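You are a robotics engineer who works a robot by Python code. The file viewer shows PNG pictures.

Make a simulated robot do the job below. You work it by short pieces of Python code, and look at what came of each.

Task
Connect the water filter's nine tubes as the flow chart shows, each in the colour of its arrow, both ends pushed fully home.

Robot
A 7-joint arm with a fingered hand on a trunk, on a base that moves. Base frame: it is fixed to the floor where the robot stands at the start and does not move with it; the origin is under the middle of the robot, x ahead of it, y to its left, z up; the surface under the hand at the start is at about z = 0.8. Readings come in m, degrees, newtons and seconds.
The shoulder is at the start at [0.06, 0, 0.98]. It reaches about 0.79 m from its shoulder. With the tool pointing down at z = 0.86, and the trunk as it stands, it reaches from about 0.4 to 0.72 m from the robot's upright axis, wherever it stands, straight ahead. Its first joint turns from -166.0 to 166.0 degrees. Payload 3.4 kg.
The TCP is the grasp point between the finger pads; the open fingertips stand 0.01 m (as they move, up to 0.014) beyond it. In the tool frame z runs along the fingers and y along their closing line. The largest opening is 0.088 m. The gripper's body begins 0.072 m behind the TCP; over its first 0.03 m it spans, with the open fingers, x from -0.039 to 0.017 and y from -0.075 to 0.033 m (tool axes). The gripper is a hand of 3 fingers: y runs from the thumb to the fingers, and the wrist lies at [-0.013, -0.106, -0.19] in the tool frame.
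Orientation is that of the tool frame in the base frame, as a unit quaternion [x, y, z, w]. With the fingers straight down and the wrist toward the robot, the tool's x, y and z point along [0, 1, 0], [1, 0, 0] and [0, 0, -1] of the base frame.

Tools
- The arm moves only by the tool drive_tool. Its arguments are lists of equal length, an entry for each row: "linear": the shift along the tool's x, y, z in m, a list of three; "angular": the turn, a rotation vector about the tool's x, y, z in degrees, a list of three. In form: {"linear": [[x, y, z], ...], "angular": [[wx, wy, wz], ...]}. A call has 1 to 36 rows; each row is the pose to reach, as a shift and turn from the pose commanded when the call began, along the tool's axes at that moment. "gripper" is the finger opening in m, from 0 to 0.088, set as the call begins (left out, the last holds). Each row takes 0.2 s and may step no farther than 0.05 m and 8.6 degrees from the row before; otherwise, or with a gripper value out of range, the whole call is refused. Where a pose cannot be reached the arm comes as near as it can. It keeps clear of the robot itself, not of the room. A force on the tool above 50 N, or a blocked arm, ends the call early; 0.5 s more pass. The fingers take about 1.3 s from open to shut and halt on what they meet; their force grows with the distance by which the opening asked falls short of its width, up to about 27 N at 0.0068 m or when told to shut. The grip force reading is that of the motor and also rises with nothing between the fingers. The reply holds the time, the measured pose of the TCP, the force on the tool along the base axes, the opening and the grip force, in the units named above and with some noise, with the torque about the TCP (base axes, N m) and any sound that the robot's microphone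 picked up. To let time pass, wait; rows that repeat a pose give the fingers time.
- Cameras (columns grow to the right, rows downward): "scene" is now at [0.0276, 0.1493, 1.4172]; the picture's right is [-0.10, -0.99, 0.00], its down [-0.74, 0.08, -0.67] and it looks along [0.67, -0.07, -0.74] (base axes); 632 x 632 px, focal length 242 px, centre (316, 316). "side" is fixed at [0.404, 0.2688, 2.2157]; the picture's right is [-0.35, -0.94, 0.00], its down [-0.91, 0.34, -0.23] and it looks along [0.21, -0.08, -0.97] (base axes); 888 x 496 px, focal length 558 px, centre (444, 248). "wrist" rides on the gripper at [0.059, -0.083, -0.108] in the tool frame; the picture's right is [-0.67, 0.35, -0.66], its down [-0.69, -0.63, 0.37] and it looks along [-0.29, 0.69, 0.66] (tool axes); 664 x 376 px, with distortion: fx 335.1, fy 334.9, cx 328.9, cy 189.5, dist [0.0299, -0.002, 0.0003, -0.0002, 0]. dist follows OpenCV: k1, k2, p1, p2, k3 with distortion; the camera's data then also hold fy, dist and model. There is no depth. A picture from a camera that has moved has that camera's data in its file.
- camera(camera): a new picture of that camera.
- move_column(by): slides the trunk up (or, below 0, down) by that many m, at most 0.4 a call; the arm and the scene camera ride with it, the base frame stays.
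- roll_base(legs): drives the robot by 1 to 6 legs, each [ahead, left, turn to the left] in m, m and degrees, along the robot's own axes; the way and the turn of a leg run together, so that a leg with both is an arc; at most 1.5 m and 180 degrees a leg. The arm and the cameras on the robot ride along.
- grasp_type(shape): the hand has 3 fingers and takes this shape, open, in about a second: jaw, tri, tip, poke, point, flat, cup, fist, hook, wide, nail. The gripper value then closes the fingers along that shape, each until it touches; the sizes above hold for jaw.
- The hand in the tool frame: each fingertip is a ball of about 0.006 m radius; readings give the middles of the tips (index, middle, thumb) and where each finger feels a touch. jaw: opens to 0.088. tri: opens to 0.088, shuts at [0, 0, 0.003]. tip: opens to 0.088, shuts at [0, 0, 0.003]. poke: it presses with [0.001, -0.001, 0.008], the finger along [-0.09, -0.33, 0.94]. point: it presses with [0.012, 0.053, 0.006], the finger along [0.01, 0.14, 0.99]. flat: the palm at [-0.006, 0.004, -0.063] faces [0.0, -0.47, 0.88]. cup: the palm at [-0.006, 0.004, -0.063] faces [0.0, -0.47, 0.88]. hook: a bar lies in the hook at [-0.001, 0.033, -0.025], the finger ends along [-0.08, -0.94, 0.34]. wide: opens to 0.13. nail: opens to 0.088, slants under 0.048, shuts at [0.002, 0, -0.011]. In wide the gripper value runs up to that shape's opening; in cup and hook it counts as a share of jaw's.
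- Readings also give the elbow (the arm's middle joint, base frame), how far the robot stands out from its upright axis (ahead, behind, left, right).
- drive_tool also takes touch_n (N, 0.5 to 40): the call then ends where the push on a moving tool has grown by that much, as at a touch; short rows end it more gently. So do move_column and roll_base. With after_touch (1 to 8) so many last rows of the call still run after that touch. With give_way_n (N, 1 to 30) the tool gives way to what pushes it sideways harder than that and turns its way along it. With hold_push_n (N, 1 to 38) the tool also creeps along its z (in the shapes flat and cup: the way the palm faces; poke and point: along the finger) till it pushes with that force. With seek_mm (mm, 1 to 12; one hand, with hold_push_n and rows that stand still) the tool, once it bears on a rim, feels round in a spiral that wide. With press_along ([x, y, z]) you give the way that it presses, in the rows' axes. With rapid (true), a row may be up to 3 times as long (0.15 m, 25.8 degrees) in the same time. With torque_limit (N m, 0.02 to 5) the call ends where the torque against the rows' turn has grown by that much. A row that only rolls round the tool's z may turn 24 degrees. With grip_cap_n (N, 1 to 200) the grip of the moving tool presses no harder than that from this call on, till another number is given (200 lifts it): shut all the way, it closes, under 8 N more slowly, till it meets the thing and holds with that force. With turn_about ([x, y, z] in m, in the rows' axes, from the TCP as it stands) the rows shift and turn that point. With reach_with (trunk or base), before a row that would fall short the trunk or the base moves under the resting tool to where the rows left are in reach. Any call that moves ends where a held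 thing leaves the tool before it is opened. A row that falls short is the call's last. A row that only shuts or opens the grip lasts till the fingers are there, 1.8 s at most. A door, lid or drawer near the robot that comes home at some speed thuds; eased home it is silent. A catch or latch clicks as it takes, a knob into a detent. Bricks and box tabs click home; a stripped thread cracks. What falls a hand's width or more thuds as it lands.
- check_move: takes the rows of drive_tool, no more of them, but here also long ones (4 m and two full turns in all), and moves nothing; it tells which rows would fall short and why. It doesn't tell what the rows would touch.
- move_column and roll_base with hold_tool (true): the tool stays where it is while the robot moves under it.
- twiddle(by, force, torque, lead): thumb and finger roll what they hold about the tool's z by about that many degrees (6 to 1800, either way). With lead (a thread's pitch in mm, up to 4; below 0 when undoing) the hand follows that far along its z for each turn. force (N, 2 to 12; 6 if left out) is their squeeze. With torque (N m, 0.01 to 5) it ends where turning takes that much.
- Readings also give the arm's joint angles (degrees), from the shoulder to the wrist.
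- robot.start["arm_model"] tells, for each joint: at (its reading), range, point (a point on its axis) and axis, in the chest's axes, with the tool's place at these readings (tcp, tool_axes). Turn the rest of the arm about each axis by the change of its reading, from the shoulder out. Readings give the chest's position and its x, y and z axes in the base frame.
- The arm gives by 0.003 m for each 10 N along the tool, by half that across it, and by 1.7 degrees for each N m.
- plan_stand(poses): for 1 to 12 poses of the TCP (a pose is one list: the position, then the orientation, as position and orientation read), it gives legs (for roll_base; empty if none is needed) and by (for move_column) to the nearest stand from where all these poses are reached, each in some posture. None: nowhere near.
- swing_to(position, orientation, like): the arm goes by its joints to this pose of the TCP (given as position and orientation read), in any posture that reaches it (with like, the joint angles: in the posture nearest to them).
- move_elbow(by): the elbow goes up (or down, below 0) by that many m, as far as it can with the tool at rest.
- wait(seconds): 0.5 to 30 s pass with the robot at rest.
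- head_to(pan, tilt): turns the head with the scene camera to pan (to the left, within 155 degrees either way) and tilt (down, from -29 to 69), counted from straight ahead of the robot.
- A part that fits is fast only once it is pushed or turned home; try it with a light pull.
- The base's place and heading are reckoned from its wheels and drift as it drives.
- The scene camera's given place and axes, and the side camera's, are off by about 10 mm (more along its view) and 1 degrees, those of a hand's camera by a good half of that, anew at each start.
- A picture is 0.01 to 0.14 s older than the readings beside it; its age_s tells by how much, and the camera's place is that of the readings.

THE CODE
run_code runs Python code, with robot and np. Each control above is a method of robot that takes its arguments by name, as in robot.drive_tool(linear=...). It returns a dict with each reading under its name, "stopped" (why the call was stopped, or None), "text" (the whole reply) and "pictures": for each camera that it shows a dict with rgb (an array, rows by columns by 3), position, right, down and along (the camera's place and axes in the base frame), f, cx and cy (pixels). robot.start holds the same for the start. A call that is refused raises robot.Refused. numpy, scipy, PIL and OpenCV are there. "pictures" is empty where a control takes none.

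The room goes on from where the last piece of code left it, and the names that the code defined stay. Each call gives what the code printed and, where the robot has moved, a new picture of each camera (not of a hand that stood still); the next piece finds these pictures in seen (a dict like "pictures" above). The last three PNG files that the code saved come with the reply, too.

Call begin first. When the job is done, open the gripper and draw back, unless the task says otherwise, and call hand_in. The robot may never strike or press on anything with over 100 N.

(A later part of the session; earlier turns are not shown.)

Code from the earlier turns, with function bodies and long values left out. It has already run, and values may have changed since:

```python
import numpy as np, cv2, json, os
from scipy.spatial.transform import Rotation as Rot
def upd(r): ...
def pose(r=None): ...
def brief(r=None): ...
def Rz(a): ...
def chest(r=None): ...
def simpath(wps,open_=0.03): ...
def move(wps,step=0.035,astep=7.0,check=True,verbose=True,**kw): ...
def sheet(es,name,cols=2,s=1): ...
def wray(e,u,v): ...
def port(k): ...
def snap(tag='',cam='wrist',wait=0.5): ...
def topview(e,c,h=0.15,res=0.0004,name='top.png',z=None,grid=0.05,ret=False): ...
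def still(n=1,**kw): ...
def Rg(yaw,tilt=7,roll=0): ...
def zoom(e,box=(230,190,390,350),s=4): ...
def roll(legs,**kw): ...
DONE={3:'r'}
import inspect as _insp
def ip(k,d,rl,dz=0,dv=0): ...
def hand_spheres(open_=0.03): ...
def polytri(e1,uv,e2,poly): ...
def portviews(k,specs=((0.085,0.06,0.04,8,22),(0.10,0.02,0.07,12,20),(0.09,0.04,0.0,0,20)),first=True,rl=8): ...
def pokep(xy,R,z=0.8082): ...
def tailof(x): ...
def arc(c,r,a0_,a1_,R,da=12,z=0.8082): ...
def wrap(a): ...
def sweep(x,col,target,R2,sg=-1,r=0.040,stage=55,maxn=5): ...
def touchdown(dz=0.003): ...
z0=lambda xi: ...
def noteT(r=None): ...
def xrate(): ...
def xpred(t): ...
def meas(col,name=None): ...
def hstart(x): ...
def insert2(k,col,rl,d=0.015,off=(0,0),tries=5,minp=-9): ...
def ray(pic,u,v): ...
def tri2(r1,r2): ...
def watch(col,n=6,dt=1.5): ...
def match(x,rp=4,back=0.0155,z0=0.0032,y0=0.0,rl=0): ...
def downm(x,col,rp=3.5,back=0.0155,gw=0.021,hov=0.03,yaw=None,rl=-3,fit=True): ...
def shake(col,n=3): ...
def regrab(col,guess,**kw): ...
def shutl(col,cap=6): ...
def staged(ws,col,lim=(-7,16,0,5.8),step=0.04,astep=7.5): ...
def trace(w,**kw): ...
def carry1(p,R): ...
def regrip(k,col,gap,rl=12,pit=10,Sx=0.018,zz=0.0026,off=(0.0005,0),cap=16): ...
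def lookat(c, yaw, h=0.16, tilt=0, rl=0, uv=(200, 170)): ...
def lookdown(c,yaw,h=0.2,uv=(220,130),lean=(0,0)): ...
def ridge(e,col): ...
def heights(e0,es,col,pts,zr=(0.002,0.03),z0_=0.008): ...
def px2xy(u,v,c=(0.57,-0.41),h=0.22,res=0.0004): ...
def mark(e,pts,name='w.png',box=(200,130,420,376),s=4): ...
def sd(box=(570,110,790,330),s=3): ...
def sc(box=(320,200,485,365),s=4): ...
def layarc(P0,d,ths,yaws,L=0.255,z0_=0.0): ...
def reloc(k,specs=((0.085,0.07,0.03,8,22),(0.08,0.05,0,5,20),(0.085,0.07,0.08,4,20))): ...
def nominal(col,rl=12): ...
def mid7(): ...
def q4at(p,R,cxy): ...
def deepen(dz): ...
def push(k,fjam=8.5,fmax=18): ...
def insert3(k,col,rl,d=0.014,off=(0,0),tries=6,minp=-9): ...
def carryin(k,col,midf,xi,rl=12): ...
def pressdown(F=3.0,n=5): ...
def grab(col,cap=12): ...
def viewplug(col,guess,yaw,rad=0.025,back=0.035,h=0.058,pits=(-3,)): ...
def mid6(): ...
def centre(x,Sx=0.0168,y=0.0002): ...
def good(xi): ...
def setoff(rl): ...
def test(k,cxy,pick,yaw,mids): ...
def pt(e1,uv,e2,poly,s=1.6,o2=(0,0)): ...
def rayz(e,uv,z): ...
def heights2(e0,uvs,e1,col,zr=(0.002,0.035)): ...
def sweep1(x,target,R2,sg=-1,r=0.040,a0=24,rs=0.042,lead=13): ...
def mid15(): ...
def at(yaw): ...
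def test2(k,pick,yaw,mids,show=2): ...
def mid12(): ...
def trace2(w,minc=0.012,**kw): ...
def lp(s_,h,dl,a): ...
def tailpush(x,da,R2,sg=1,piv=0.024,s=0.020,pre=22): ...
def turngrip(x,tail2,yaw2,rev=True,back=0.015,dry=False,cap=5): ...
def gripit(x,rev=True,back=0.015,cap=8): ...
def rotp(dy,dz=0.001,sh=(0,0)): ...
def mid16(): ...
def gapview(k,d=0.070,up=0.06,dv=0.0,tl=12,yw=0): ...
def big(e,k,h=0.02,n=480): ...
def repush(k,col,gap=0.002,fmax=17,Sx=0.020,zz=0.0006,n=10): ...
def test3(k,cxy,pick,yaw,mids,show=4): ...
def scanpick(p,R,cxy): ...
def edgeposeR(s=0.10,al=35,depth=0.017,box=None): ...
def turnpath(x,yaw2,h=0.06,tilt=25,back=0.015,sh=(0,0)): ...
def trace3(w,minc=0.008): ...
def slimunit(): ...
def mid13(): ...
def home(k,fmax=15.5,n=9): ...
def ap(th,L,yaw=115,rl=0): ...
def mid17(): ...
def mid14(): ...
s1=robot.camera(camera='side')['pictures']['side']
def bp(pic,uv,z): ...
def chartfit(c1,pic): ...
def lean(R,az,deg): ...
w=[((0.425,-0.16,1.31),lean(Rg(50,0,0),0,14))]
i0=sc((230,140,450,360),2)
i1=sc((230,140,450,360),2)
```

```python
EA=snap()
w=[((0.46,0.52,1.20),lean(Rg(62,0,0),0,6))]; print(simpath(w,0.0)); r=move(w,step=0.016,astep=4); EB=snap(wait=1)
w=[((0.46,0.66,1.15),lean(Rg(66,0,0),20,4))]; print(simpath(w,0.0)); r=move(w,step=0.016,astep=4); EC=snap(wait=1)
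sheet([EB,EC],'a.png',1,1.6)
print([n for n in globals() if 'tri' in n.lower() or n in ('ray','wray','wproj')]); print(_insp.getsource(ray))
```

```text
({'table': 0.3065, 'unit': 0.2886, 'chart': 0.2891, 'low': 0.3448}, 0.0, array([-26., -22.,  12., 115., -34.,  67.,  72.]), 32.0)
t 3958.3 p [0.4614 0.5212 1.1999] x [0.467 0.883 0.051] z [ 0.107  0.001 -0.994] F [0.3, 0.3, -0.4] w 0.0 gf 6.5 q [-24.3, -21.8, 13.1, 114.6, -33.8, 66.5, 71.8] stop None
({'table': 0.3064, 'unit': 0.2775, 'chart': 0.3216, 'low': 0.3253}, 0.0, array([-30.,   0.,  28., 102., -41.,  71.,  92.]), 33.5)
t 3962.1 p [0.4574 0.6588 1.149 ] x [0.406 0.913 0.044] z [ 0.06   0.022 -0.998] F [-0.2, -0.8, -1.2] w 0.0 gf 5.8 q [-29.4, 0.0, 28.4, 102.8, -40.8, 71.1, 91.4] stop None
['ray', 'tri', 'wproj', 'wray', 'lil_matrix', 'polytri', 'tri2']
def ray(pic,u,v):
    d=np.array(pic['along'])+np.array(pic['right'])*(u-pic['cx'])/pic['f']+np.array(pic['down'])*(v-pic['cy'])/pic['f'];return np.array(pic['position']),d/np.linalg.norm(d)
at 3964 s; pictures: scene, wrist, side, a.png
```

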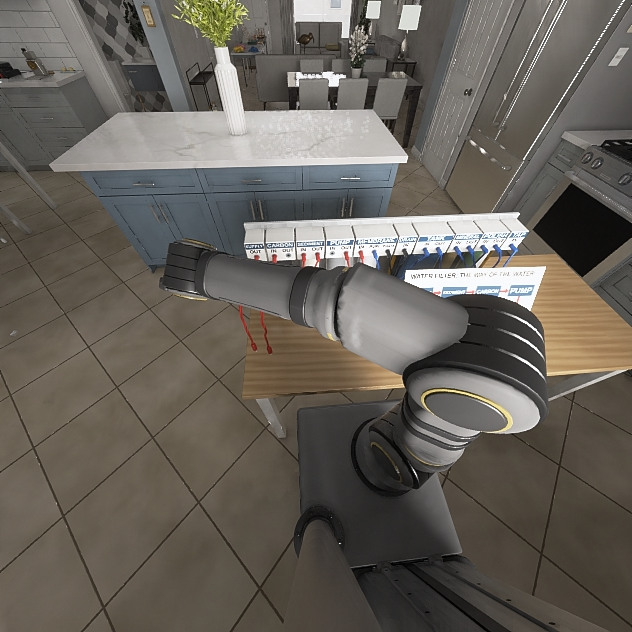

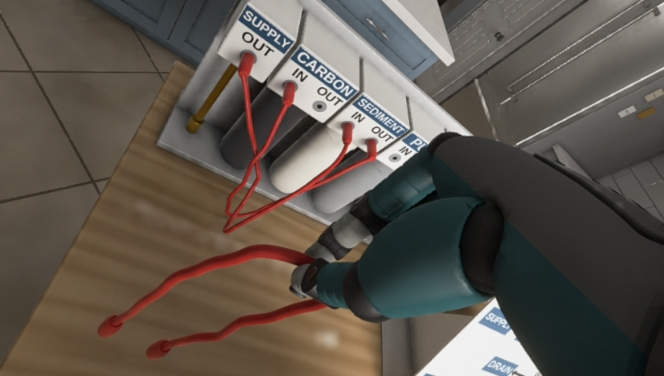

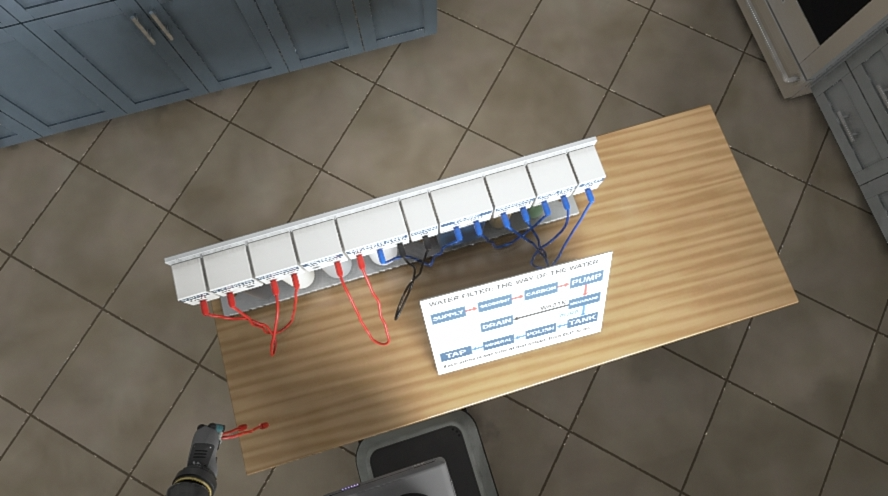

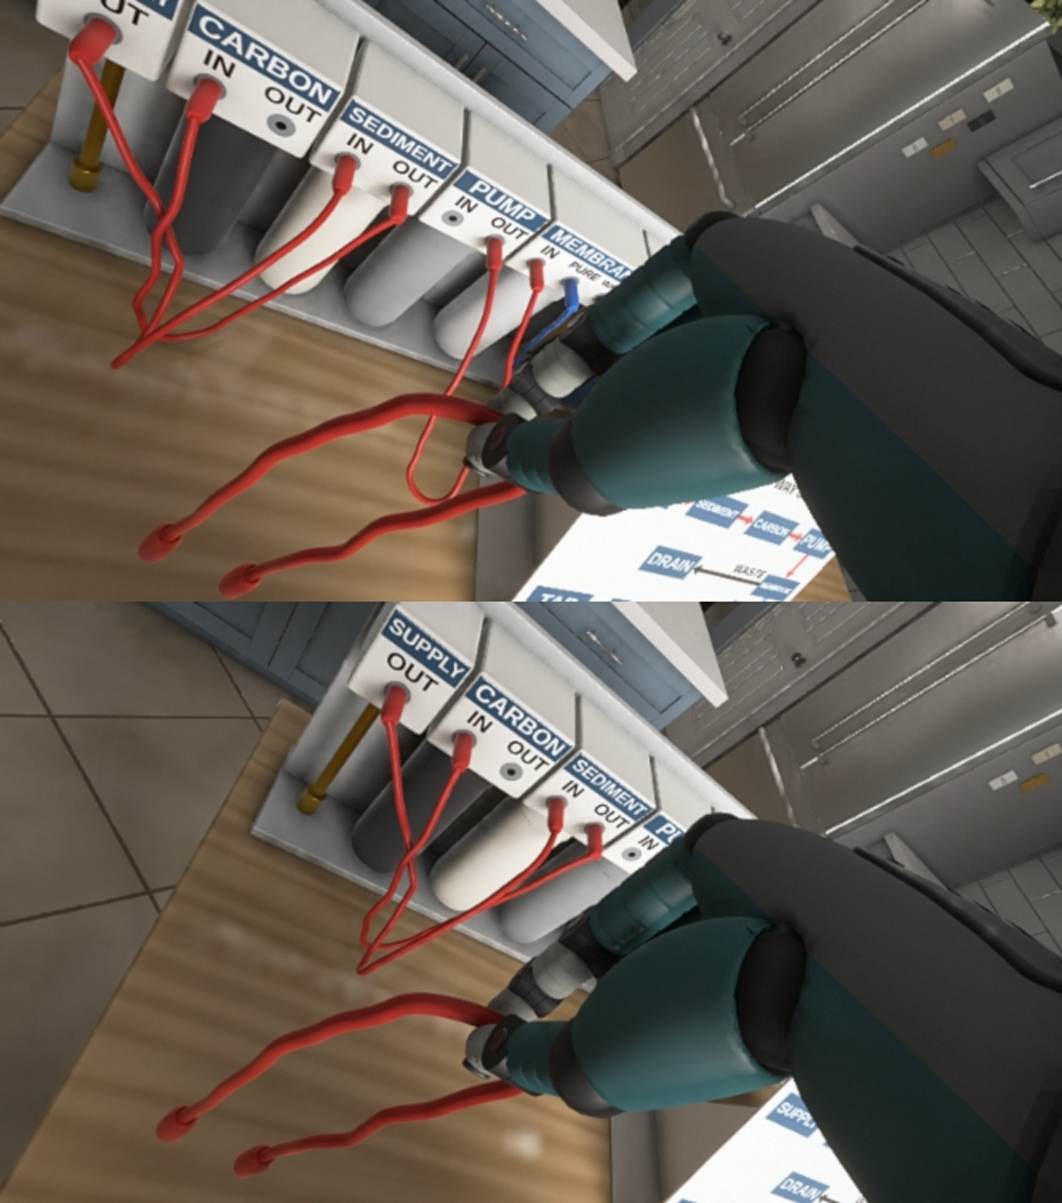

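```python
def X2(rs):
    A=np.zeros((3,3));b=np.zeros(3)
    for o,d in rs: M=np.eye(3)-np.outer(d,d);A+=M;b+=M@o
    X=np.linalg.solve(A,b);return X.round(4),[round(float(np.linalg.norm(np.cross(X-o,d))),4) for o,d in rs]
def wr(e,u,v):
    o,d=wray(e,u,v)[:2];return np.array(o),np.array(d)/np.linalg.norm(d)
try:
    print('tip1',X2([wr(EB,115/1.6,365/1.6),wr(EC,360/1.6,(972-602)/1.6)]))
    print('tip2',X2([wr(EB,137/1.6,305/1.6),wr(EC,367/1.6,(920-602)/1.6)]))
    print('p2',X2([wr(EB,282/1.6,125/1.6),wr(EC,512/1.6,(772-602)/1.6)]),port(2))
    print('p5',X2([wr(EB,452/1.6,217/1.6),wr(EC,632/1.6,(855-602)/1.6)]),port(5))
    print('67',X2([wr(EB,437/1.6,498/1.6),wr(EA,148,364)]))
    print('plugA',X2([wr(EB,155/1.6,545/1.6),ray(s1,243,428)]),pose()[0])
except Exception as ex: print(ex)
```

```text
tip1 (array([0.6106, 0.5955, 0.8655]), [0.0002, 0.0002])
tip2 (array([0.6649, 0.5962, 0.8592]), [0.0003, 0.0003])
p2 (array([0.7433, 0.5611, 1.0201]), [0.0001, 0.0001]) [0.7389 0.572  1.0216]
p5 (array([0.7319, 0.4174, 1.0219]), [0.0007, 0.0007]) [0.7302 0.4264 1.0216]
67 (array([0.5343, 0.3512, 0.9014]), [0.0001, 0.0001])
plugA (array([0.4322, 0.6056, 1.2454]), [0.0128, 0.0128]) [0.4575 0.6586 1.1491]
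at 3964 s; pictures: none, as the robot has not moved
```

```python
def PL2(a,b):
    b=np.array([(u/1.6,(v-602)/1.6) for u,v in b]);return [polytri(EB,(u/1.6,v/1.6),EC,b) for u,v in a]
L3=PL2([(338,198),(300,235),(250,275),(200,305),(150,340),(115,365)],[(553,835),(520,880),(470,915),(420,940),(360,972)])
L4=PL2([(395,222),(340,255),(280,288),(220,325),(170,337),(140,328)],[(595,858),(540,880),(490,905),(440,932),(390,947),(368,940)])
L1=PL2([(195,125),(175,195),(160,235),(160,270),(137,305)],[(455,770),(430,830),(405,860),(395,895),(367,920)])
L0=PL2([(85,65),(120,150),(160,210),(178,265),(165,305),(125,355)],[(392,725),(398,800),(410,850),(412,890),(390,925),(365,965)])
for L in (L3,L4,L1,L0): print([(x.round(3).tolist(),er) for x,er in L])
print('plugs',X2([wr(EC,110,325),ray(s1,243,428)]),X2([wr(EC,157,350),ray(s1,263,426)]))
print('plugs',X2([wr(EC,110,325),ray(s1,263,426)]),X2([wr(EC,157,350),ray(s1,243,428)]))
for uv in ((110,325),(157,350)):
    o,d=wr(EC,*uv);print(o+d*(pose()[0][2]-0.24-o[2])/d[2]-pose()[0])
cR=chest()[1]
nominal('red'); print(q4at(*ip(5,-0.018,12),np.array([0.087,0.406])),q4at(*ip(2,-0.018,12),np.array([0.087,0.406])),q4at(*ip(2,-0.018,12),np.array([0.10,0.50])))
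test3(5,np.array([0.095,0.406]),(0.466,0.569),85,[((0.49,0.53,0.90),65,0),((0.55,0.475,0.99),35,2),((0.61,0.44,1.04),10,8)]);
```

```text
[([0.706, 0.512, 1.013], np.float64(0.1)), ([0.667, 0.53, 1.004], np.float64(0.3)), ([0.641, 0.549, 0.977], np.float64(0.2)), ([0.623, 0.568, 0.953], np.float64(0.4)), ([0.617, 0.584, 0.902], np.float64(0.4)), ([0.611, 0.596, 0.866], np.float64(0.3))]
[([0.704, 0.467, 1.017], np.float64(0.4)), ([0.704, 0.483, 0.955], np.float64(0.0)), ([0.684, 0.513, 0.912], np.float64(0.5)), ([0.675, 0.536, 0.845], np.float64(0.4)), ([0.647, 0.569, 0.855], np.float64(1.2)), ([0.61, 0.593, 0.928], np.float64(0.1))]
[([0.719, 0.607, 1.008], np.float64(0.8)), ([0.689, 0.603, 0.97], np.float64(0.1)), ([0.683, 0.601, 0.93], np.float64(0.1)), ([0.673, 0.593, 0.903], np.float64(0.1)), ([0.664, 0.596, 0.862], np.float64(0.2))]
[([0.715, 0.664, 1.019], np.float64(0.7)), ([0.699, 0.637, 0.98], np.float64(0.9)), ([0.694, 0.607, 0.943], np.float64(0.1)), ([0.674, 0.584, 0.915], np.float64(0.5)), ([0.66, 0.581, 0.878], np.float64(0.4)), ([0.619, 0.592, 0.866], np.float64(0.3))]
plugs (array([0.4564, 0.7026, 0.9831]), [0.0012, 0.0012]) (array([0.4463, 0.6661, 0.9699]), [0.0014, 0.0014])
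plugs (array([0.459 , 0.6888, 0.9131]), [0.013, 0.013]) (array([0.4458, 0.6837, 1.031 ]), [0.0077, 0.0077])
[ 0.0148  0.0337 -0.24  ]
[-0.0002 -0.0083 -0.24  ]
(np.float64(34.0), 0.0) (np.float64(4.0), 0.0336) (np.float64(25.0), 0.0001)
-- 5 [0.095 0.406] (0.466, 0.569) 85
6.8 [  -2.   42.   34.  139. -135.   48.  159.] -> [ -2.  57.  29.  41. -48.  92. 114.] step 12 marg 7 chart 0.139 em 0.0002
7.6 [-86.  48. -43. 139.   4. -22.  61.] -> [-33.  65. -63.  41.  29.  88.  90.] step 12 marg 7 chart 0.139 em 0.0002
7.8 [-71.  40. -29. 139.  24. -25.  32.] -> [-35.  72. -80.  41.  46.  91.  86.] step 13 marg 7 chart 0.139 em 0.0002
8.4 [-111.   75.  -61.  139.  -39.  -32.  128.] -> [-26.  58. -36.  41.   4.  85.  98.] step 18 marg 7 chart 0.139 em 0.0002
at 3964 s; pictures: none, as the robot has not moved
```

```python
LOOPS=[np.array([x for x,_ in L]) for L in (L3,L4[:5],L1,L0)]+[np.array([(0.70,0.368,1.02),(0.64,0.375,0.99),(0.57,0.378,0.93),(0.534,0.351,0.90),(0.57,0.325,0.93),(0.64,0.32,0.99),(0.70,0.32,1.02)])]
LP=np.vstack([a*(1-t)+b*t for L in LOOPS for a,b in zip(L[:-1],L[1:]) for t in np.linspace(0,1,8)])
def lclear(w,open_=0.0):
    C,rad=hand_spheres(open_);out=[]
    for p,R in w:
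        Pp=np.array(p)+C@R.T;D=np.linalg.norm(Pp[:,None]-LP[None],axis=2)-rad[:,None];i,j=np.unravel_index(D.argmin(),D.shape);out.append(round(float(D.min()),3))
    return out
tc=np.array([0.485,0.565,0.806]); be=-36
def arcw(tc,be,y0,y1,angs=np.arange(82.5,1,-7.5)): return [(tc+0.222*np.array([np.cos(np.radians(a))*np.cos(np.radians(be)),np.cos(np.radians(a))*np.sin(np.radians(be)),np.sin(np.radians(a))])+[0,0,0.002],Rg(y0+(y1-y0)*(1-a/90),0,0)) for a in angs]
for y1 in (54,62,70,80): print(y1,lclear(arcw(tc,be,54,y1)))
w=[((0.485,0.632,1.12),Rg(-18,0,0))]
print(simpath(w+[((0.477,0.59,1.037),Rg(-18,0,0)),((0.485,0.565,1.035),Rg(54,0,0))]+arcw(tc,be,54,68),0.0))
r=move(w,step=0.016,astep=4); e=snap(wait=2)
sheet([sd((170,280,390,496),2),sc((170,220,390,436),2)],'a.png',2)
```

```text
54 [0.123, 0.104, 0.086, 0.072, 0.066, 0.059, 0.044, 0.038, 0.012, -0.004, 0.007]
62 [0.123, 0.104, 0.086, 0.072, 0.065, 0.058, 0.042, 0.038, 0.021, 0.008, 0.014]
70 [0.123, 0.104, 0.085, 0.071, 0.065, 0.057, 0.041, 0.036, 0.029, 0.019, 0.024]
80 [0.123, 0.104, 0.085, 0.071, 0.064, 0.056, 0.04, 0.034, 0.031, 0.031, 0.017]
({'table': 0.032, 'unit': 0.0298, 'chart': 0.1548, 'low': 0.0461}, 0.0049, array([-35.,  51., -29.,  99., -19.,   5.,  60.]), 2.0)
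t 3968.4 p [0.4866 0.6321 1.1207] x [ 0.952 -0.306  0.   ] z [ 0. -0. -1.] F [-0.3, 0.5, -0.1] w 0.0 gf 5.9 q [-64.9, 38.7, -34.4, 59.5, -4.2, 115.1, 135.5] stop None
at 3971 s; pictures: scene, wrist, side, a.png
```

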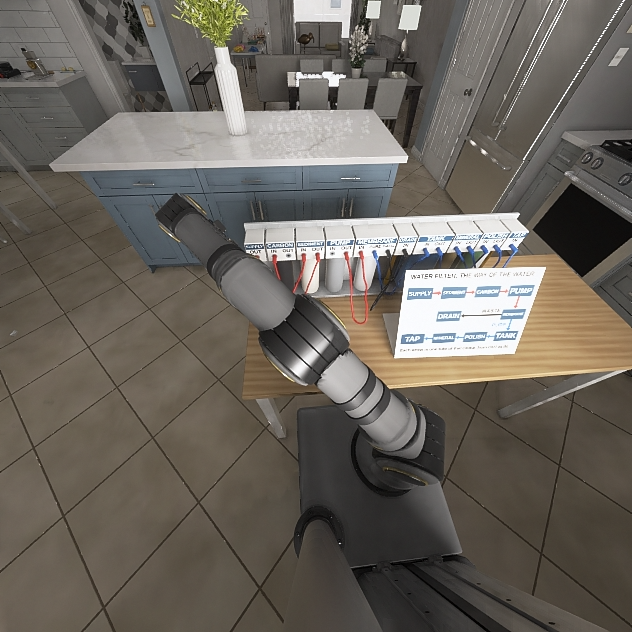

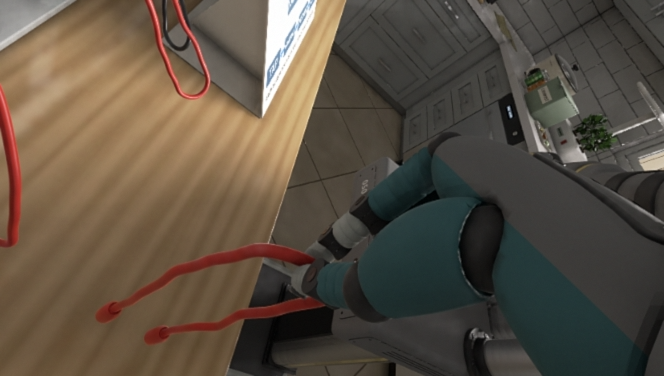

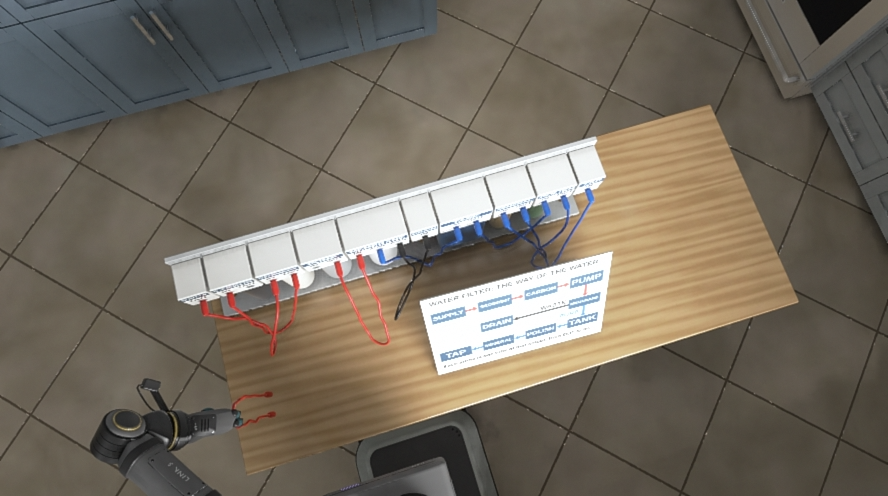

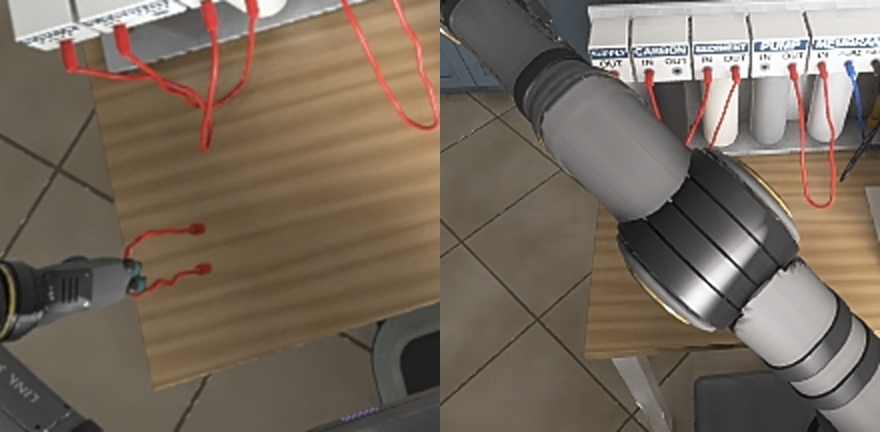

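```python
P=[]
for uv in ((108,312),(157,335)):
    o,d=wr(e,*uv);P.append(o+d*(pose()[0][2]-0.243-o[2])/d[2]);print(P[-1],P[-1]-pose()[0])
R=Rg(-18,0,0); ims=[]; d72=np.array([np.cos(np.radians(72)),np.sin(np.radians(72)),0])
off=np.mean(P,0)-pose()[0]; off[2]=0
pt=np.array([0.492,0.638,0])-off; print('start',pt)
for s_,z_ in ((0,1.092),(0.012,1.078),(0.028,1.068),(0.042,1.055),(0.052,1.042)):
    move([(pt-d72*s_+[0,0,z_],R)],step=0.005,verbose=False); e=snap(wait=0.5); ims.append(zoom(e,(40,220,260,376),2))
ims.append(cv2.resize(sd((200,340,340,440),3),ims[0].shape[1::-1]))
sheet(ims,'a.png',3); brief()
```

```text
[0.5208 0.6251 0.8777] [ 0.034  -0.0066 -0.243 ]
[0.4756 0.6329 0.8777] [-0.0112  0.0012 -0.243 ]
start [0.4806 0.6407 0.    ]
t 3982.6 p [0.4659 0.5907 1.0426] x [ 0.949 -0.314 -0.003] z [-0.005 -0.003 -1.   ] F [0.3, 1.4, 0.3] w 0.0 gf 5.7 q [-69.2, 31.7, -34.8, 85.7, -5.7, 96.9, 140.0] stop None
at 3984 s; pictures: scene, wrist, side, a.png
```

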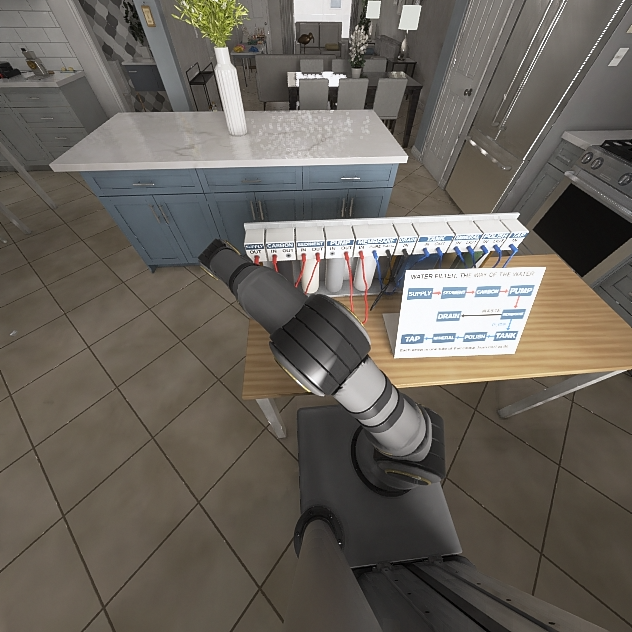

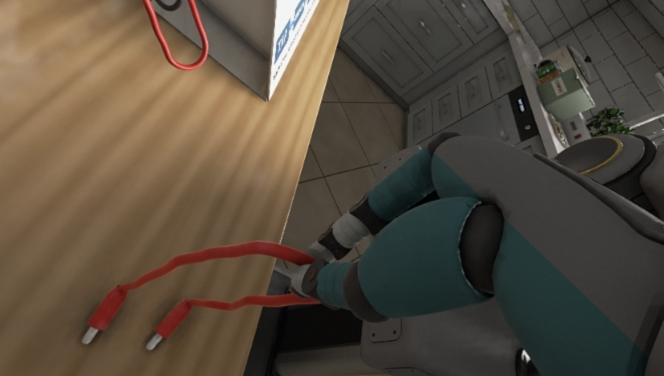

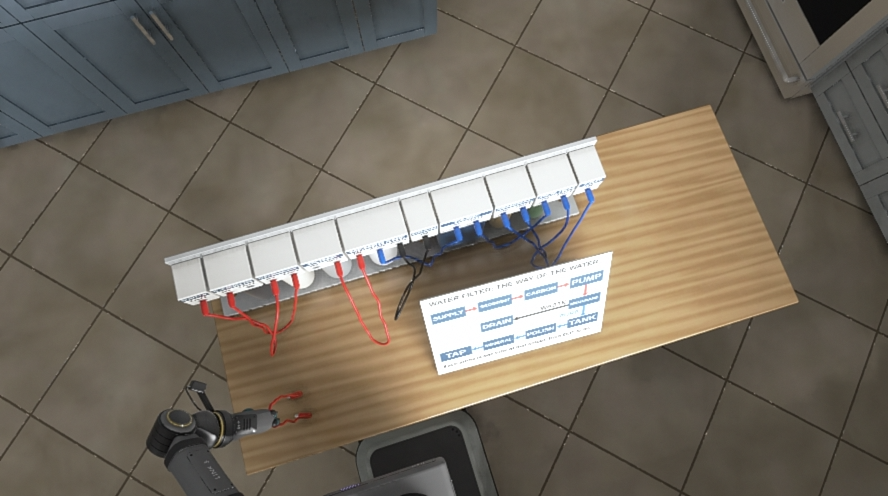

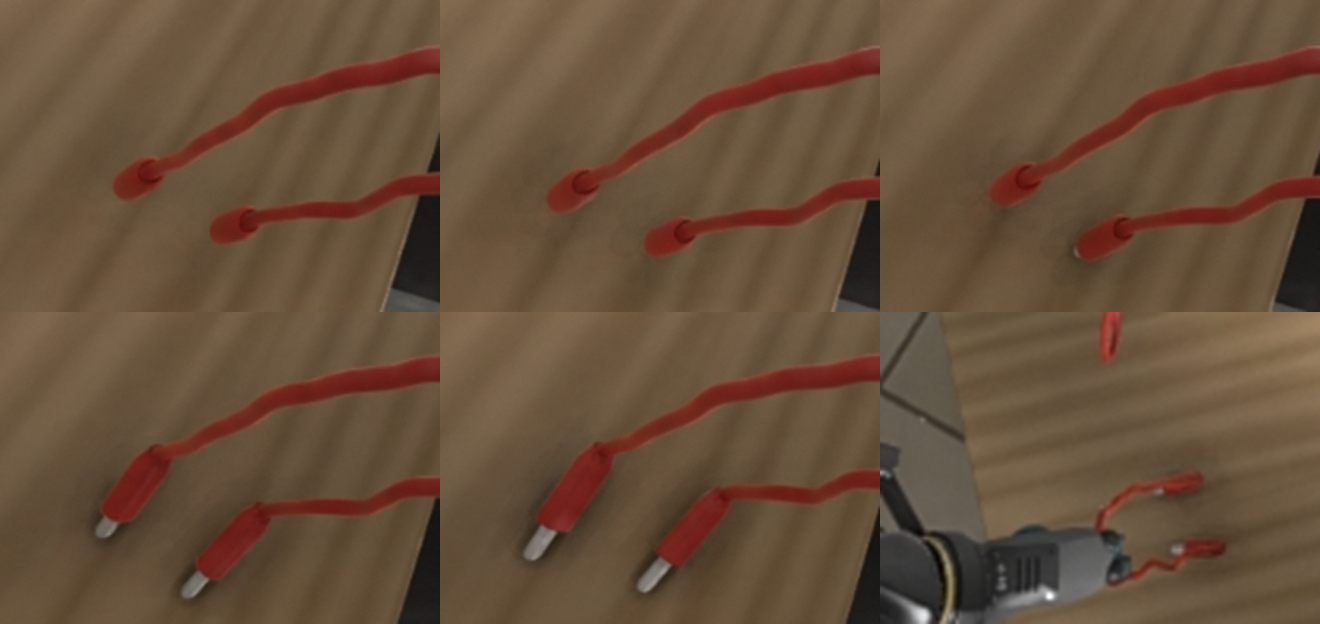

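```python
p,R=pose(); move([(p-d72*0.004+[0,0,-0.011],R)],step=0.004,verbose=False); e=snap(wait=0.5); i0=topview(e,(0.49,0.585),h=0.07,res=0.00035,ret=True,grid=0.02)
p,R=pose(); piv=np.array([p[0]+0.034,p[1]-0.0066,0]); print(p,piv)
w=[(piv+Rz(a)@(p-piv),Rz(a)@R) for a in np.arange(9,73,9)]
print(simpath(w,0.0)); ims=[i0]
for ww in (w[:4],w[4:]):
    move(ww,step=0.006,astep=3,verbose=False); e=snap(wait=0.5); ims.append(topview(e,(0.49,0.585),h=0.07,res=0.00035,ret=True,grid=0.02))
sheet(ims,'a.png',3); brief()
```

```text
[0.4639 0.589  1.0319] [0.4979 0.5824 0.    ]
({'table': 0.2269, 'unit': 0.1905, 'chart': 0.2758, 'low': 0.2431}, 0.0, array([-76.,   1., -34., 124., -45.,  55., 102.]), 22.2)
t 3997.5 p [0.4816 0.5515 1.033 ] x [ 0.594  0.805 -0.006] z [-0.001 -0.007 -1.   ] F [0.7, 0.4, -1.5] w 0.0 gf 5.9 q [-74.3, 1.4, -31.8, 122.9, -44.5, 55.4, 102.1] stop None
at 3998 s; pictures: scene, wrist, side, a.png
```

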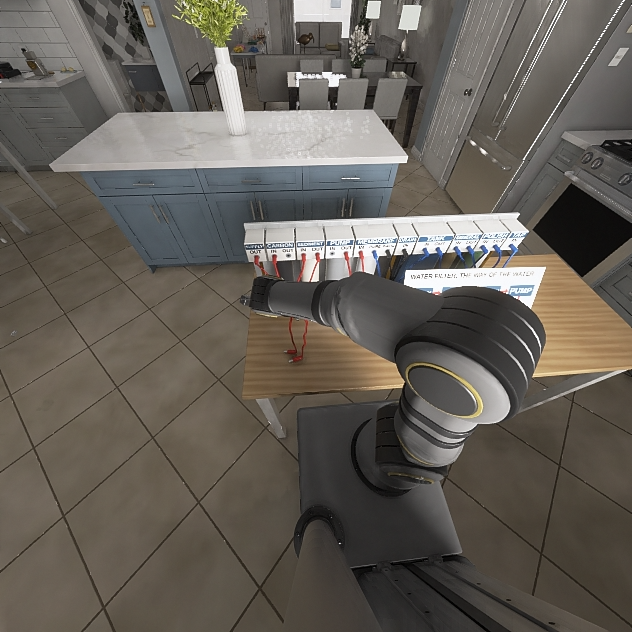

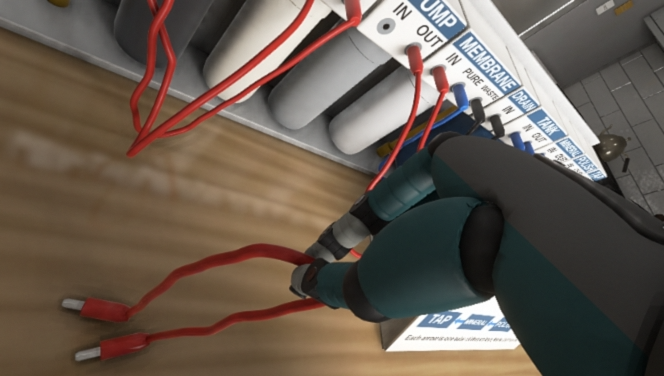

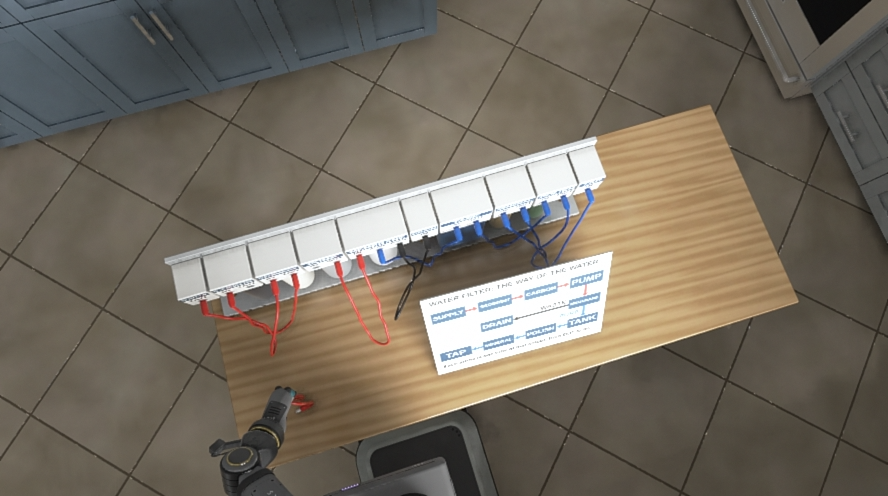

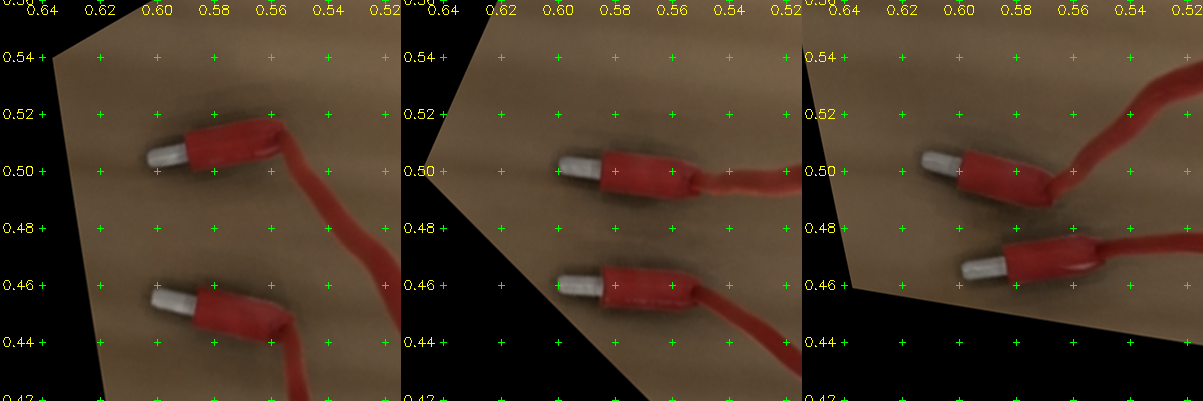

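```python
tc=np.array([0.484,0.559,0.806]); w=arcw(tc,-33,54,72); print(lclear(w),simpath(w,0.0)); ims=[]
for ww in (w[:5],w[5:8]):
    r=move(ww,step=0.01,astep=3); e=snap(wait=0.5); ims.append(sd((230,260,420,450),2))
sheet(ims,'a.png',2)
```

```text
[0.124, 0.104, 0.085, 0.071, 0.063, 0.053, 0.036, 0.03, 0.027, 0.016, 0.021] ({'table': 0.032, 'unit': 0.0242, 'chart': 0.152, 'low': 0.0405}, 0.0, array([-31.,  51., -25.,  98., -26.,   4.,  63.]), 25.0)
t 4001.2 p [0.5982 0.4852 0.9829] x [ 0.476  0.88  -0.001] z [-0.005  0.001 -1.   ] F [0.6, -0.3, 0.6] w 0.0 gf 6.0 q [-54.5, 21.4, -36.7, 112.1, -30.4, 28.3, 72.3] stop None
t 4004.7 p [0.6444 0.4566 0.9197] x [0.406 0.914 0.001] z [-0.001  0.002 -1.   ] F [0.7, -0.3, 0.4] w 0.0 gf 5.9 q [-39.2, 35.2, -28.9, 104.8, -25.2, 15.6, 62.8] stop None
at 4005 s; pictures: scene, wrist, side, a.png
```

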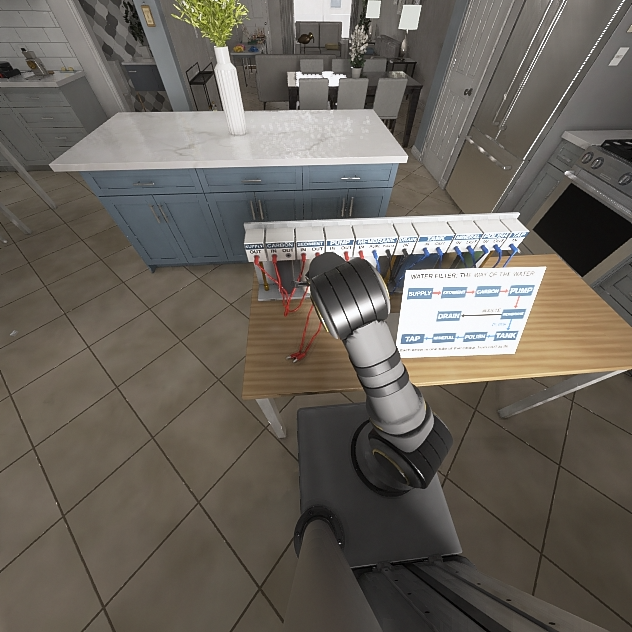

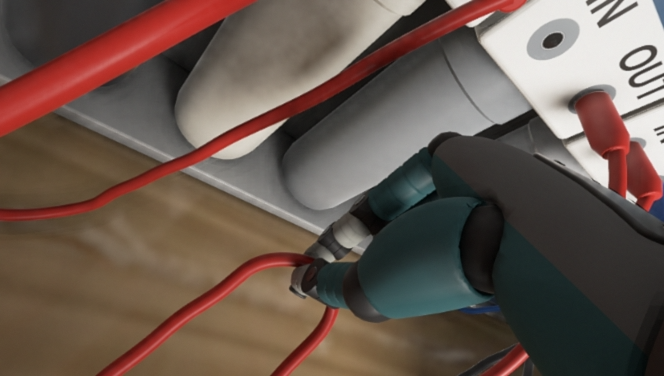

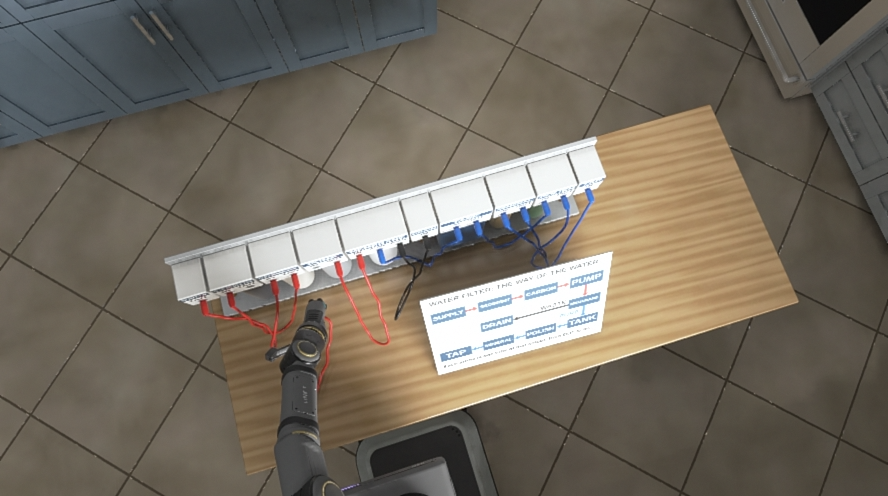

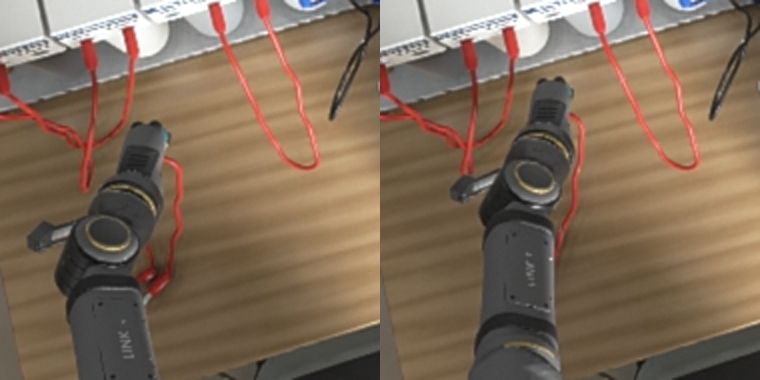

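```python
w=[((0.655,0.442,0.893),Rg(71,0,0)),((0.662,0.436,0.865),Rg(74,0,0)),((0.666,0.433,0.837),Rg(74,0,0)),((0.668,0.433,0.816),Rg(73,0,0))]
print(lclear(w),simpath(w,0.0))
r=move(w,step=0.008,astep=3); e0=snap()
still(4,gripper=0.016); e1=snap()
p,R=pose(); r=move([(p+[0,0,0.02],R)],step=0.008); e2=snap()
sheet([e0,e1,e2,cv2.resize(sc((240,260,406,354),4),(664,376))],'a.png',2)
```

```text
[0.029, 0.029, 0.018, 0.018] ({'table': 0.011, 'unit': 0.0243, 'chart': 0.1392, 'low': 0.0406}, 0.0, array([-31.,  54., -25.,  98., -24.,  -0.,  59.]), 42.2)
t 4008.9 p [0.6685 0.4322 0.8173] x [ 0.292  0.956 -0.002] z [ 0.005 -0.004 -1.   ] F [-0.3, -0.3, 0.1] w 0.0 gf 6.3 q [-30.6, 53.7, -25.7, 97.5, -23.4, -0.6, 58.2] stop None
t 4013.9 p [0.668  0.4324 0.8374] x [ 0.292  0.956 -0.002] z [ 0.005 -0.004 -1.   ] F [-0.3, -0.6, 0.4] w 0.0184 gf 0.1 q [-30.0, 50.0, -24.8, 98.8, -24.1, 1.5, 57.0] stop None
at 4014 s; pictures: scene, wrist, side, a.png
```

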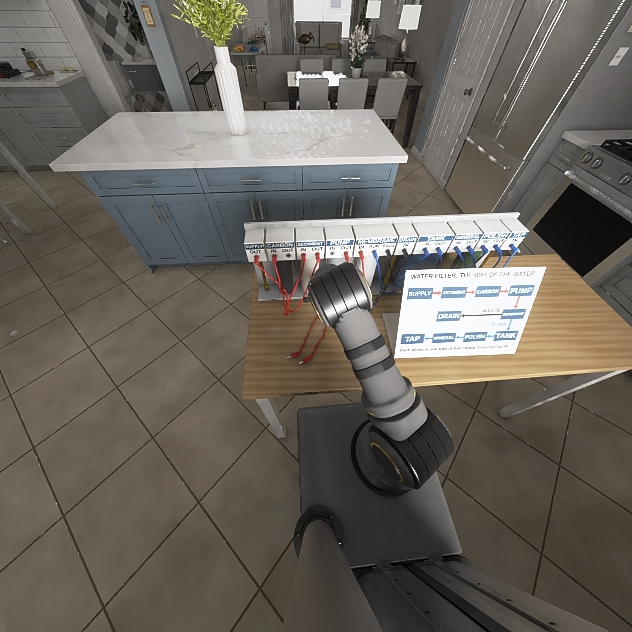

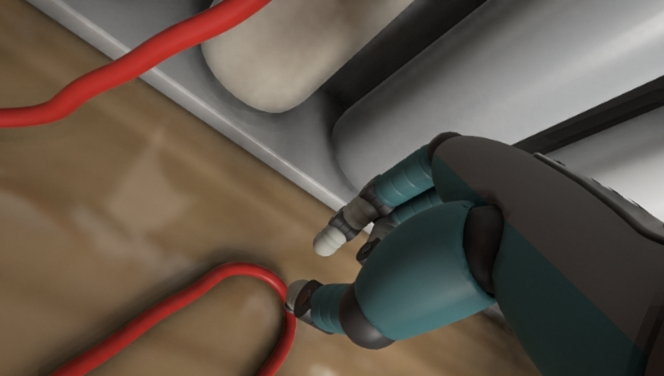

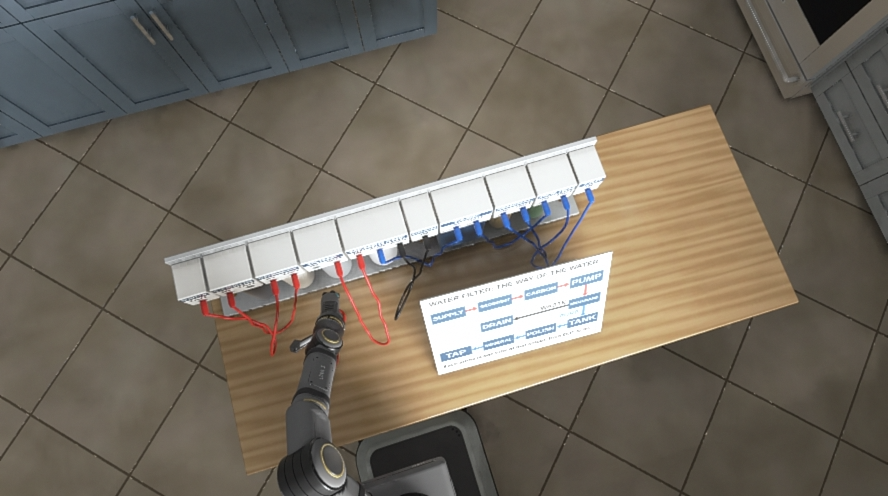

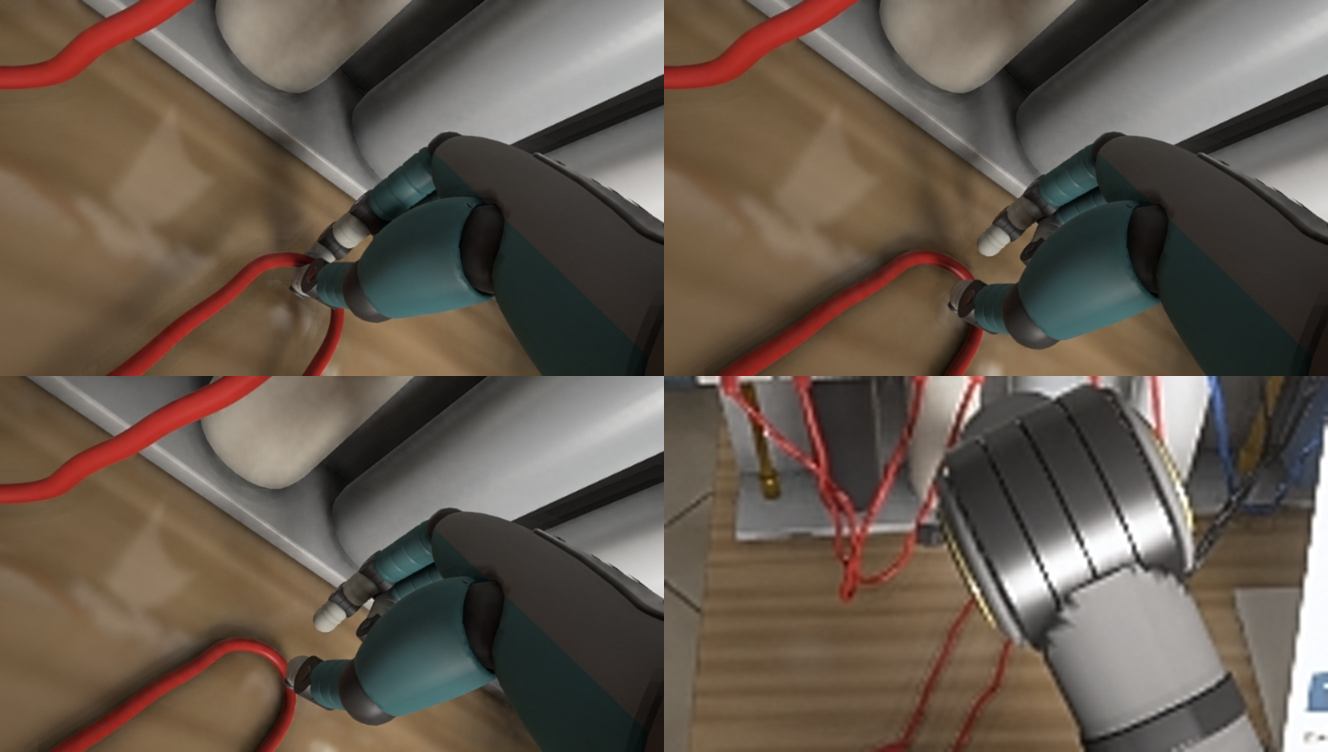

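```python
w=[((0.64,0.437,0.865),Rg(72,0,0)),((0.59,0.45,0.93),Rg(62,0,0)),((0.56,0.455,1.02),Rg(40,2,0)),((0.57,0.44,1.12),Rg(10,8,0))]
print(lclear(w,0.016),simpath(w,0.016)); r=move(w,step=0.025,astep=6)
upd(robot.grasp_type(shape='jaw')); still(4,gripper=0.02)
roll([[0.009,0,0]])
print(DONE)
try: DONE.add(14)
except Exception: DONE.append(14) if 14 not in DONE else None
reloc(5,specs=((0.085,0.07,0.06,8,22),(0.085,0.07,0,8,22),(0.08,0.065,-0.04,3,20),(0.10,0.06,0.02,-3,22))); brief()
```

```text
[0.027, 0.038, 0.087, 0.144] ({'table': 0.0462, 'unit': 0.036, 'chart': 0.144, 'low': 0.0523}, 0.0, array([-81.,  23., -71.,  96., -16.,  70.,  98.]), 28.1)
t 4018.1 p [0.57   0.4394 1.1216] x [0.976 0.168 0.137] z [ 0.134  0.029 -0.991] F [-0.4, -0.6, 0.3] w 0.0184 gf 0.1 q [-76.0, 20.0, -64.4, 95.2, -20.0, 70.6, 99.8] stop None
roll stop: None None
chest [0.0951 0.4051 1.1084] hdg -2.89
{3: 'r', 8: 'b', 11: 'b', 9: 'k', 10: 'k', 0: 'r', 4: 'r', 1: 'r', 7: 'r', 6: 'r', 15: 'b', 12: 'b', 16: 'b', 13: 'b', 17: 'b', 14: 'b'}
ports seen [5]
shift mm/deg [ 1.71 -9.76  0.03  0.  ] sd [0.39 0.43 0.7  0.02] rms px 0.01
ports seen [2, 5]
shift mm/deg [ 0.68  0.14 -0.41  0.  ] sd [0.21 0.1  0.41 0.02] rms px 0.15
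[2, 5]
[5]
[5]
[5]
reloc 4 views shift [-0.18 -0.38 -0.2   0.08] sd [0.39 0.36 0.44 0.1 ] px 0.04 last dv [0.3 0.1 0.1]
[ 0.0023 -0.01   -0.0002] [0.7325 0.4164 1.0214] -3.3326873640614303
t 4031.4 p [0.632  0.4433 1.0787] x [ 0.914 -0.157  0.373] z [ 0.389  0.082 -0.918] F [-0.5, 0.3, 0.8] w 0.0207 gf 0.1 q [-66.3, 32.5, -60.8, 90.8, -6.7, 61.8, 117.5] stop None
at 4031 s; pictures: scene, wrist, side, a.png
```

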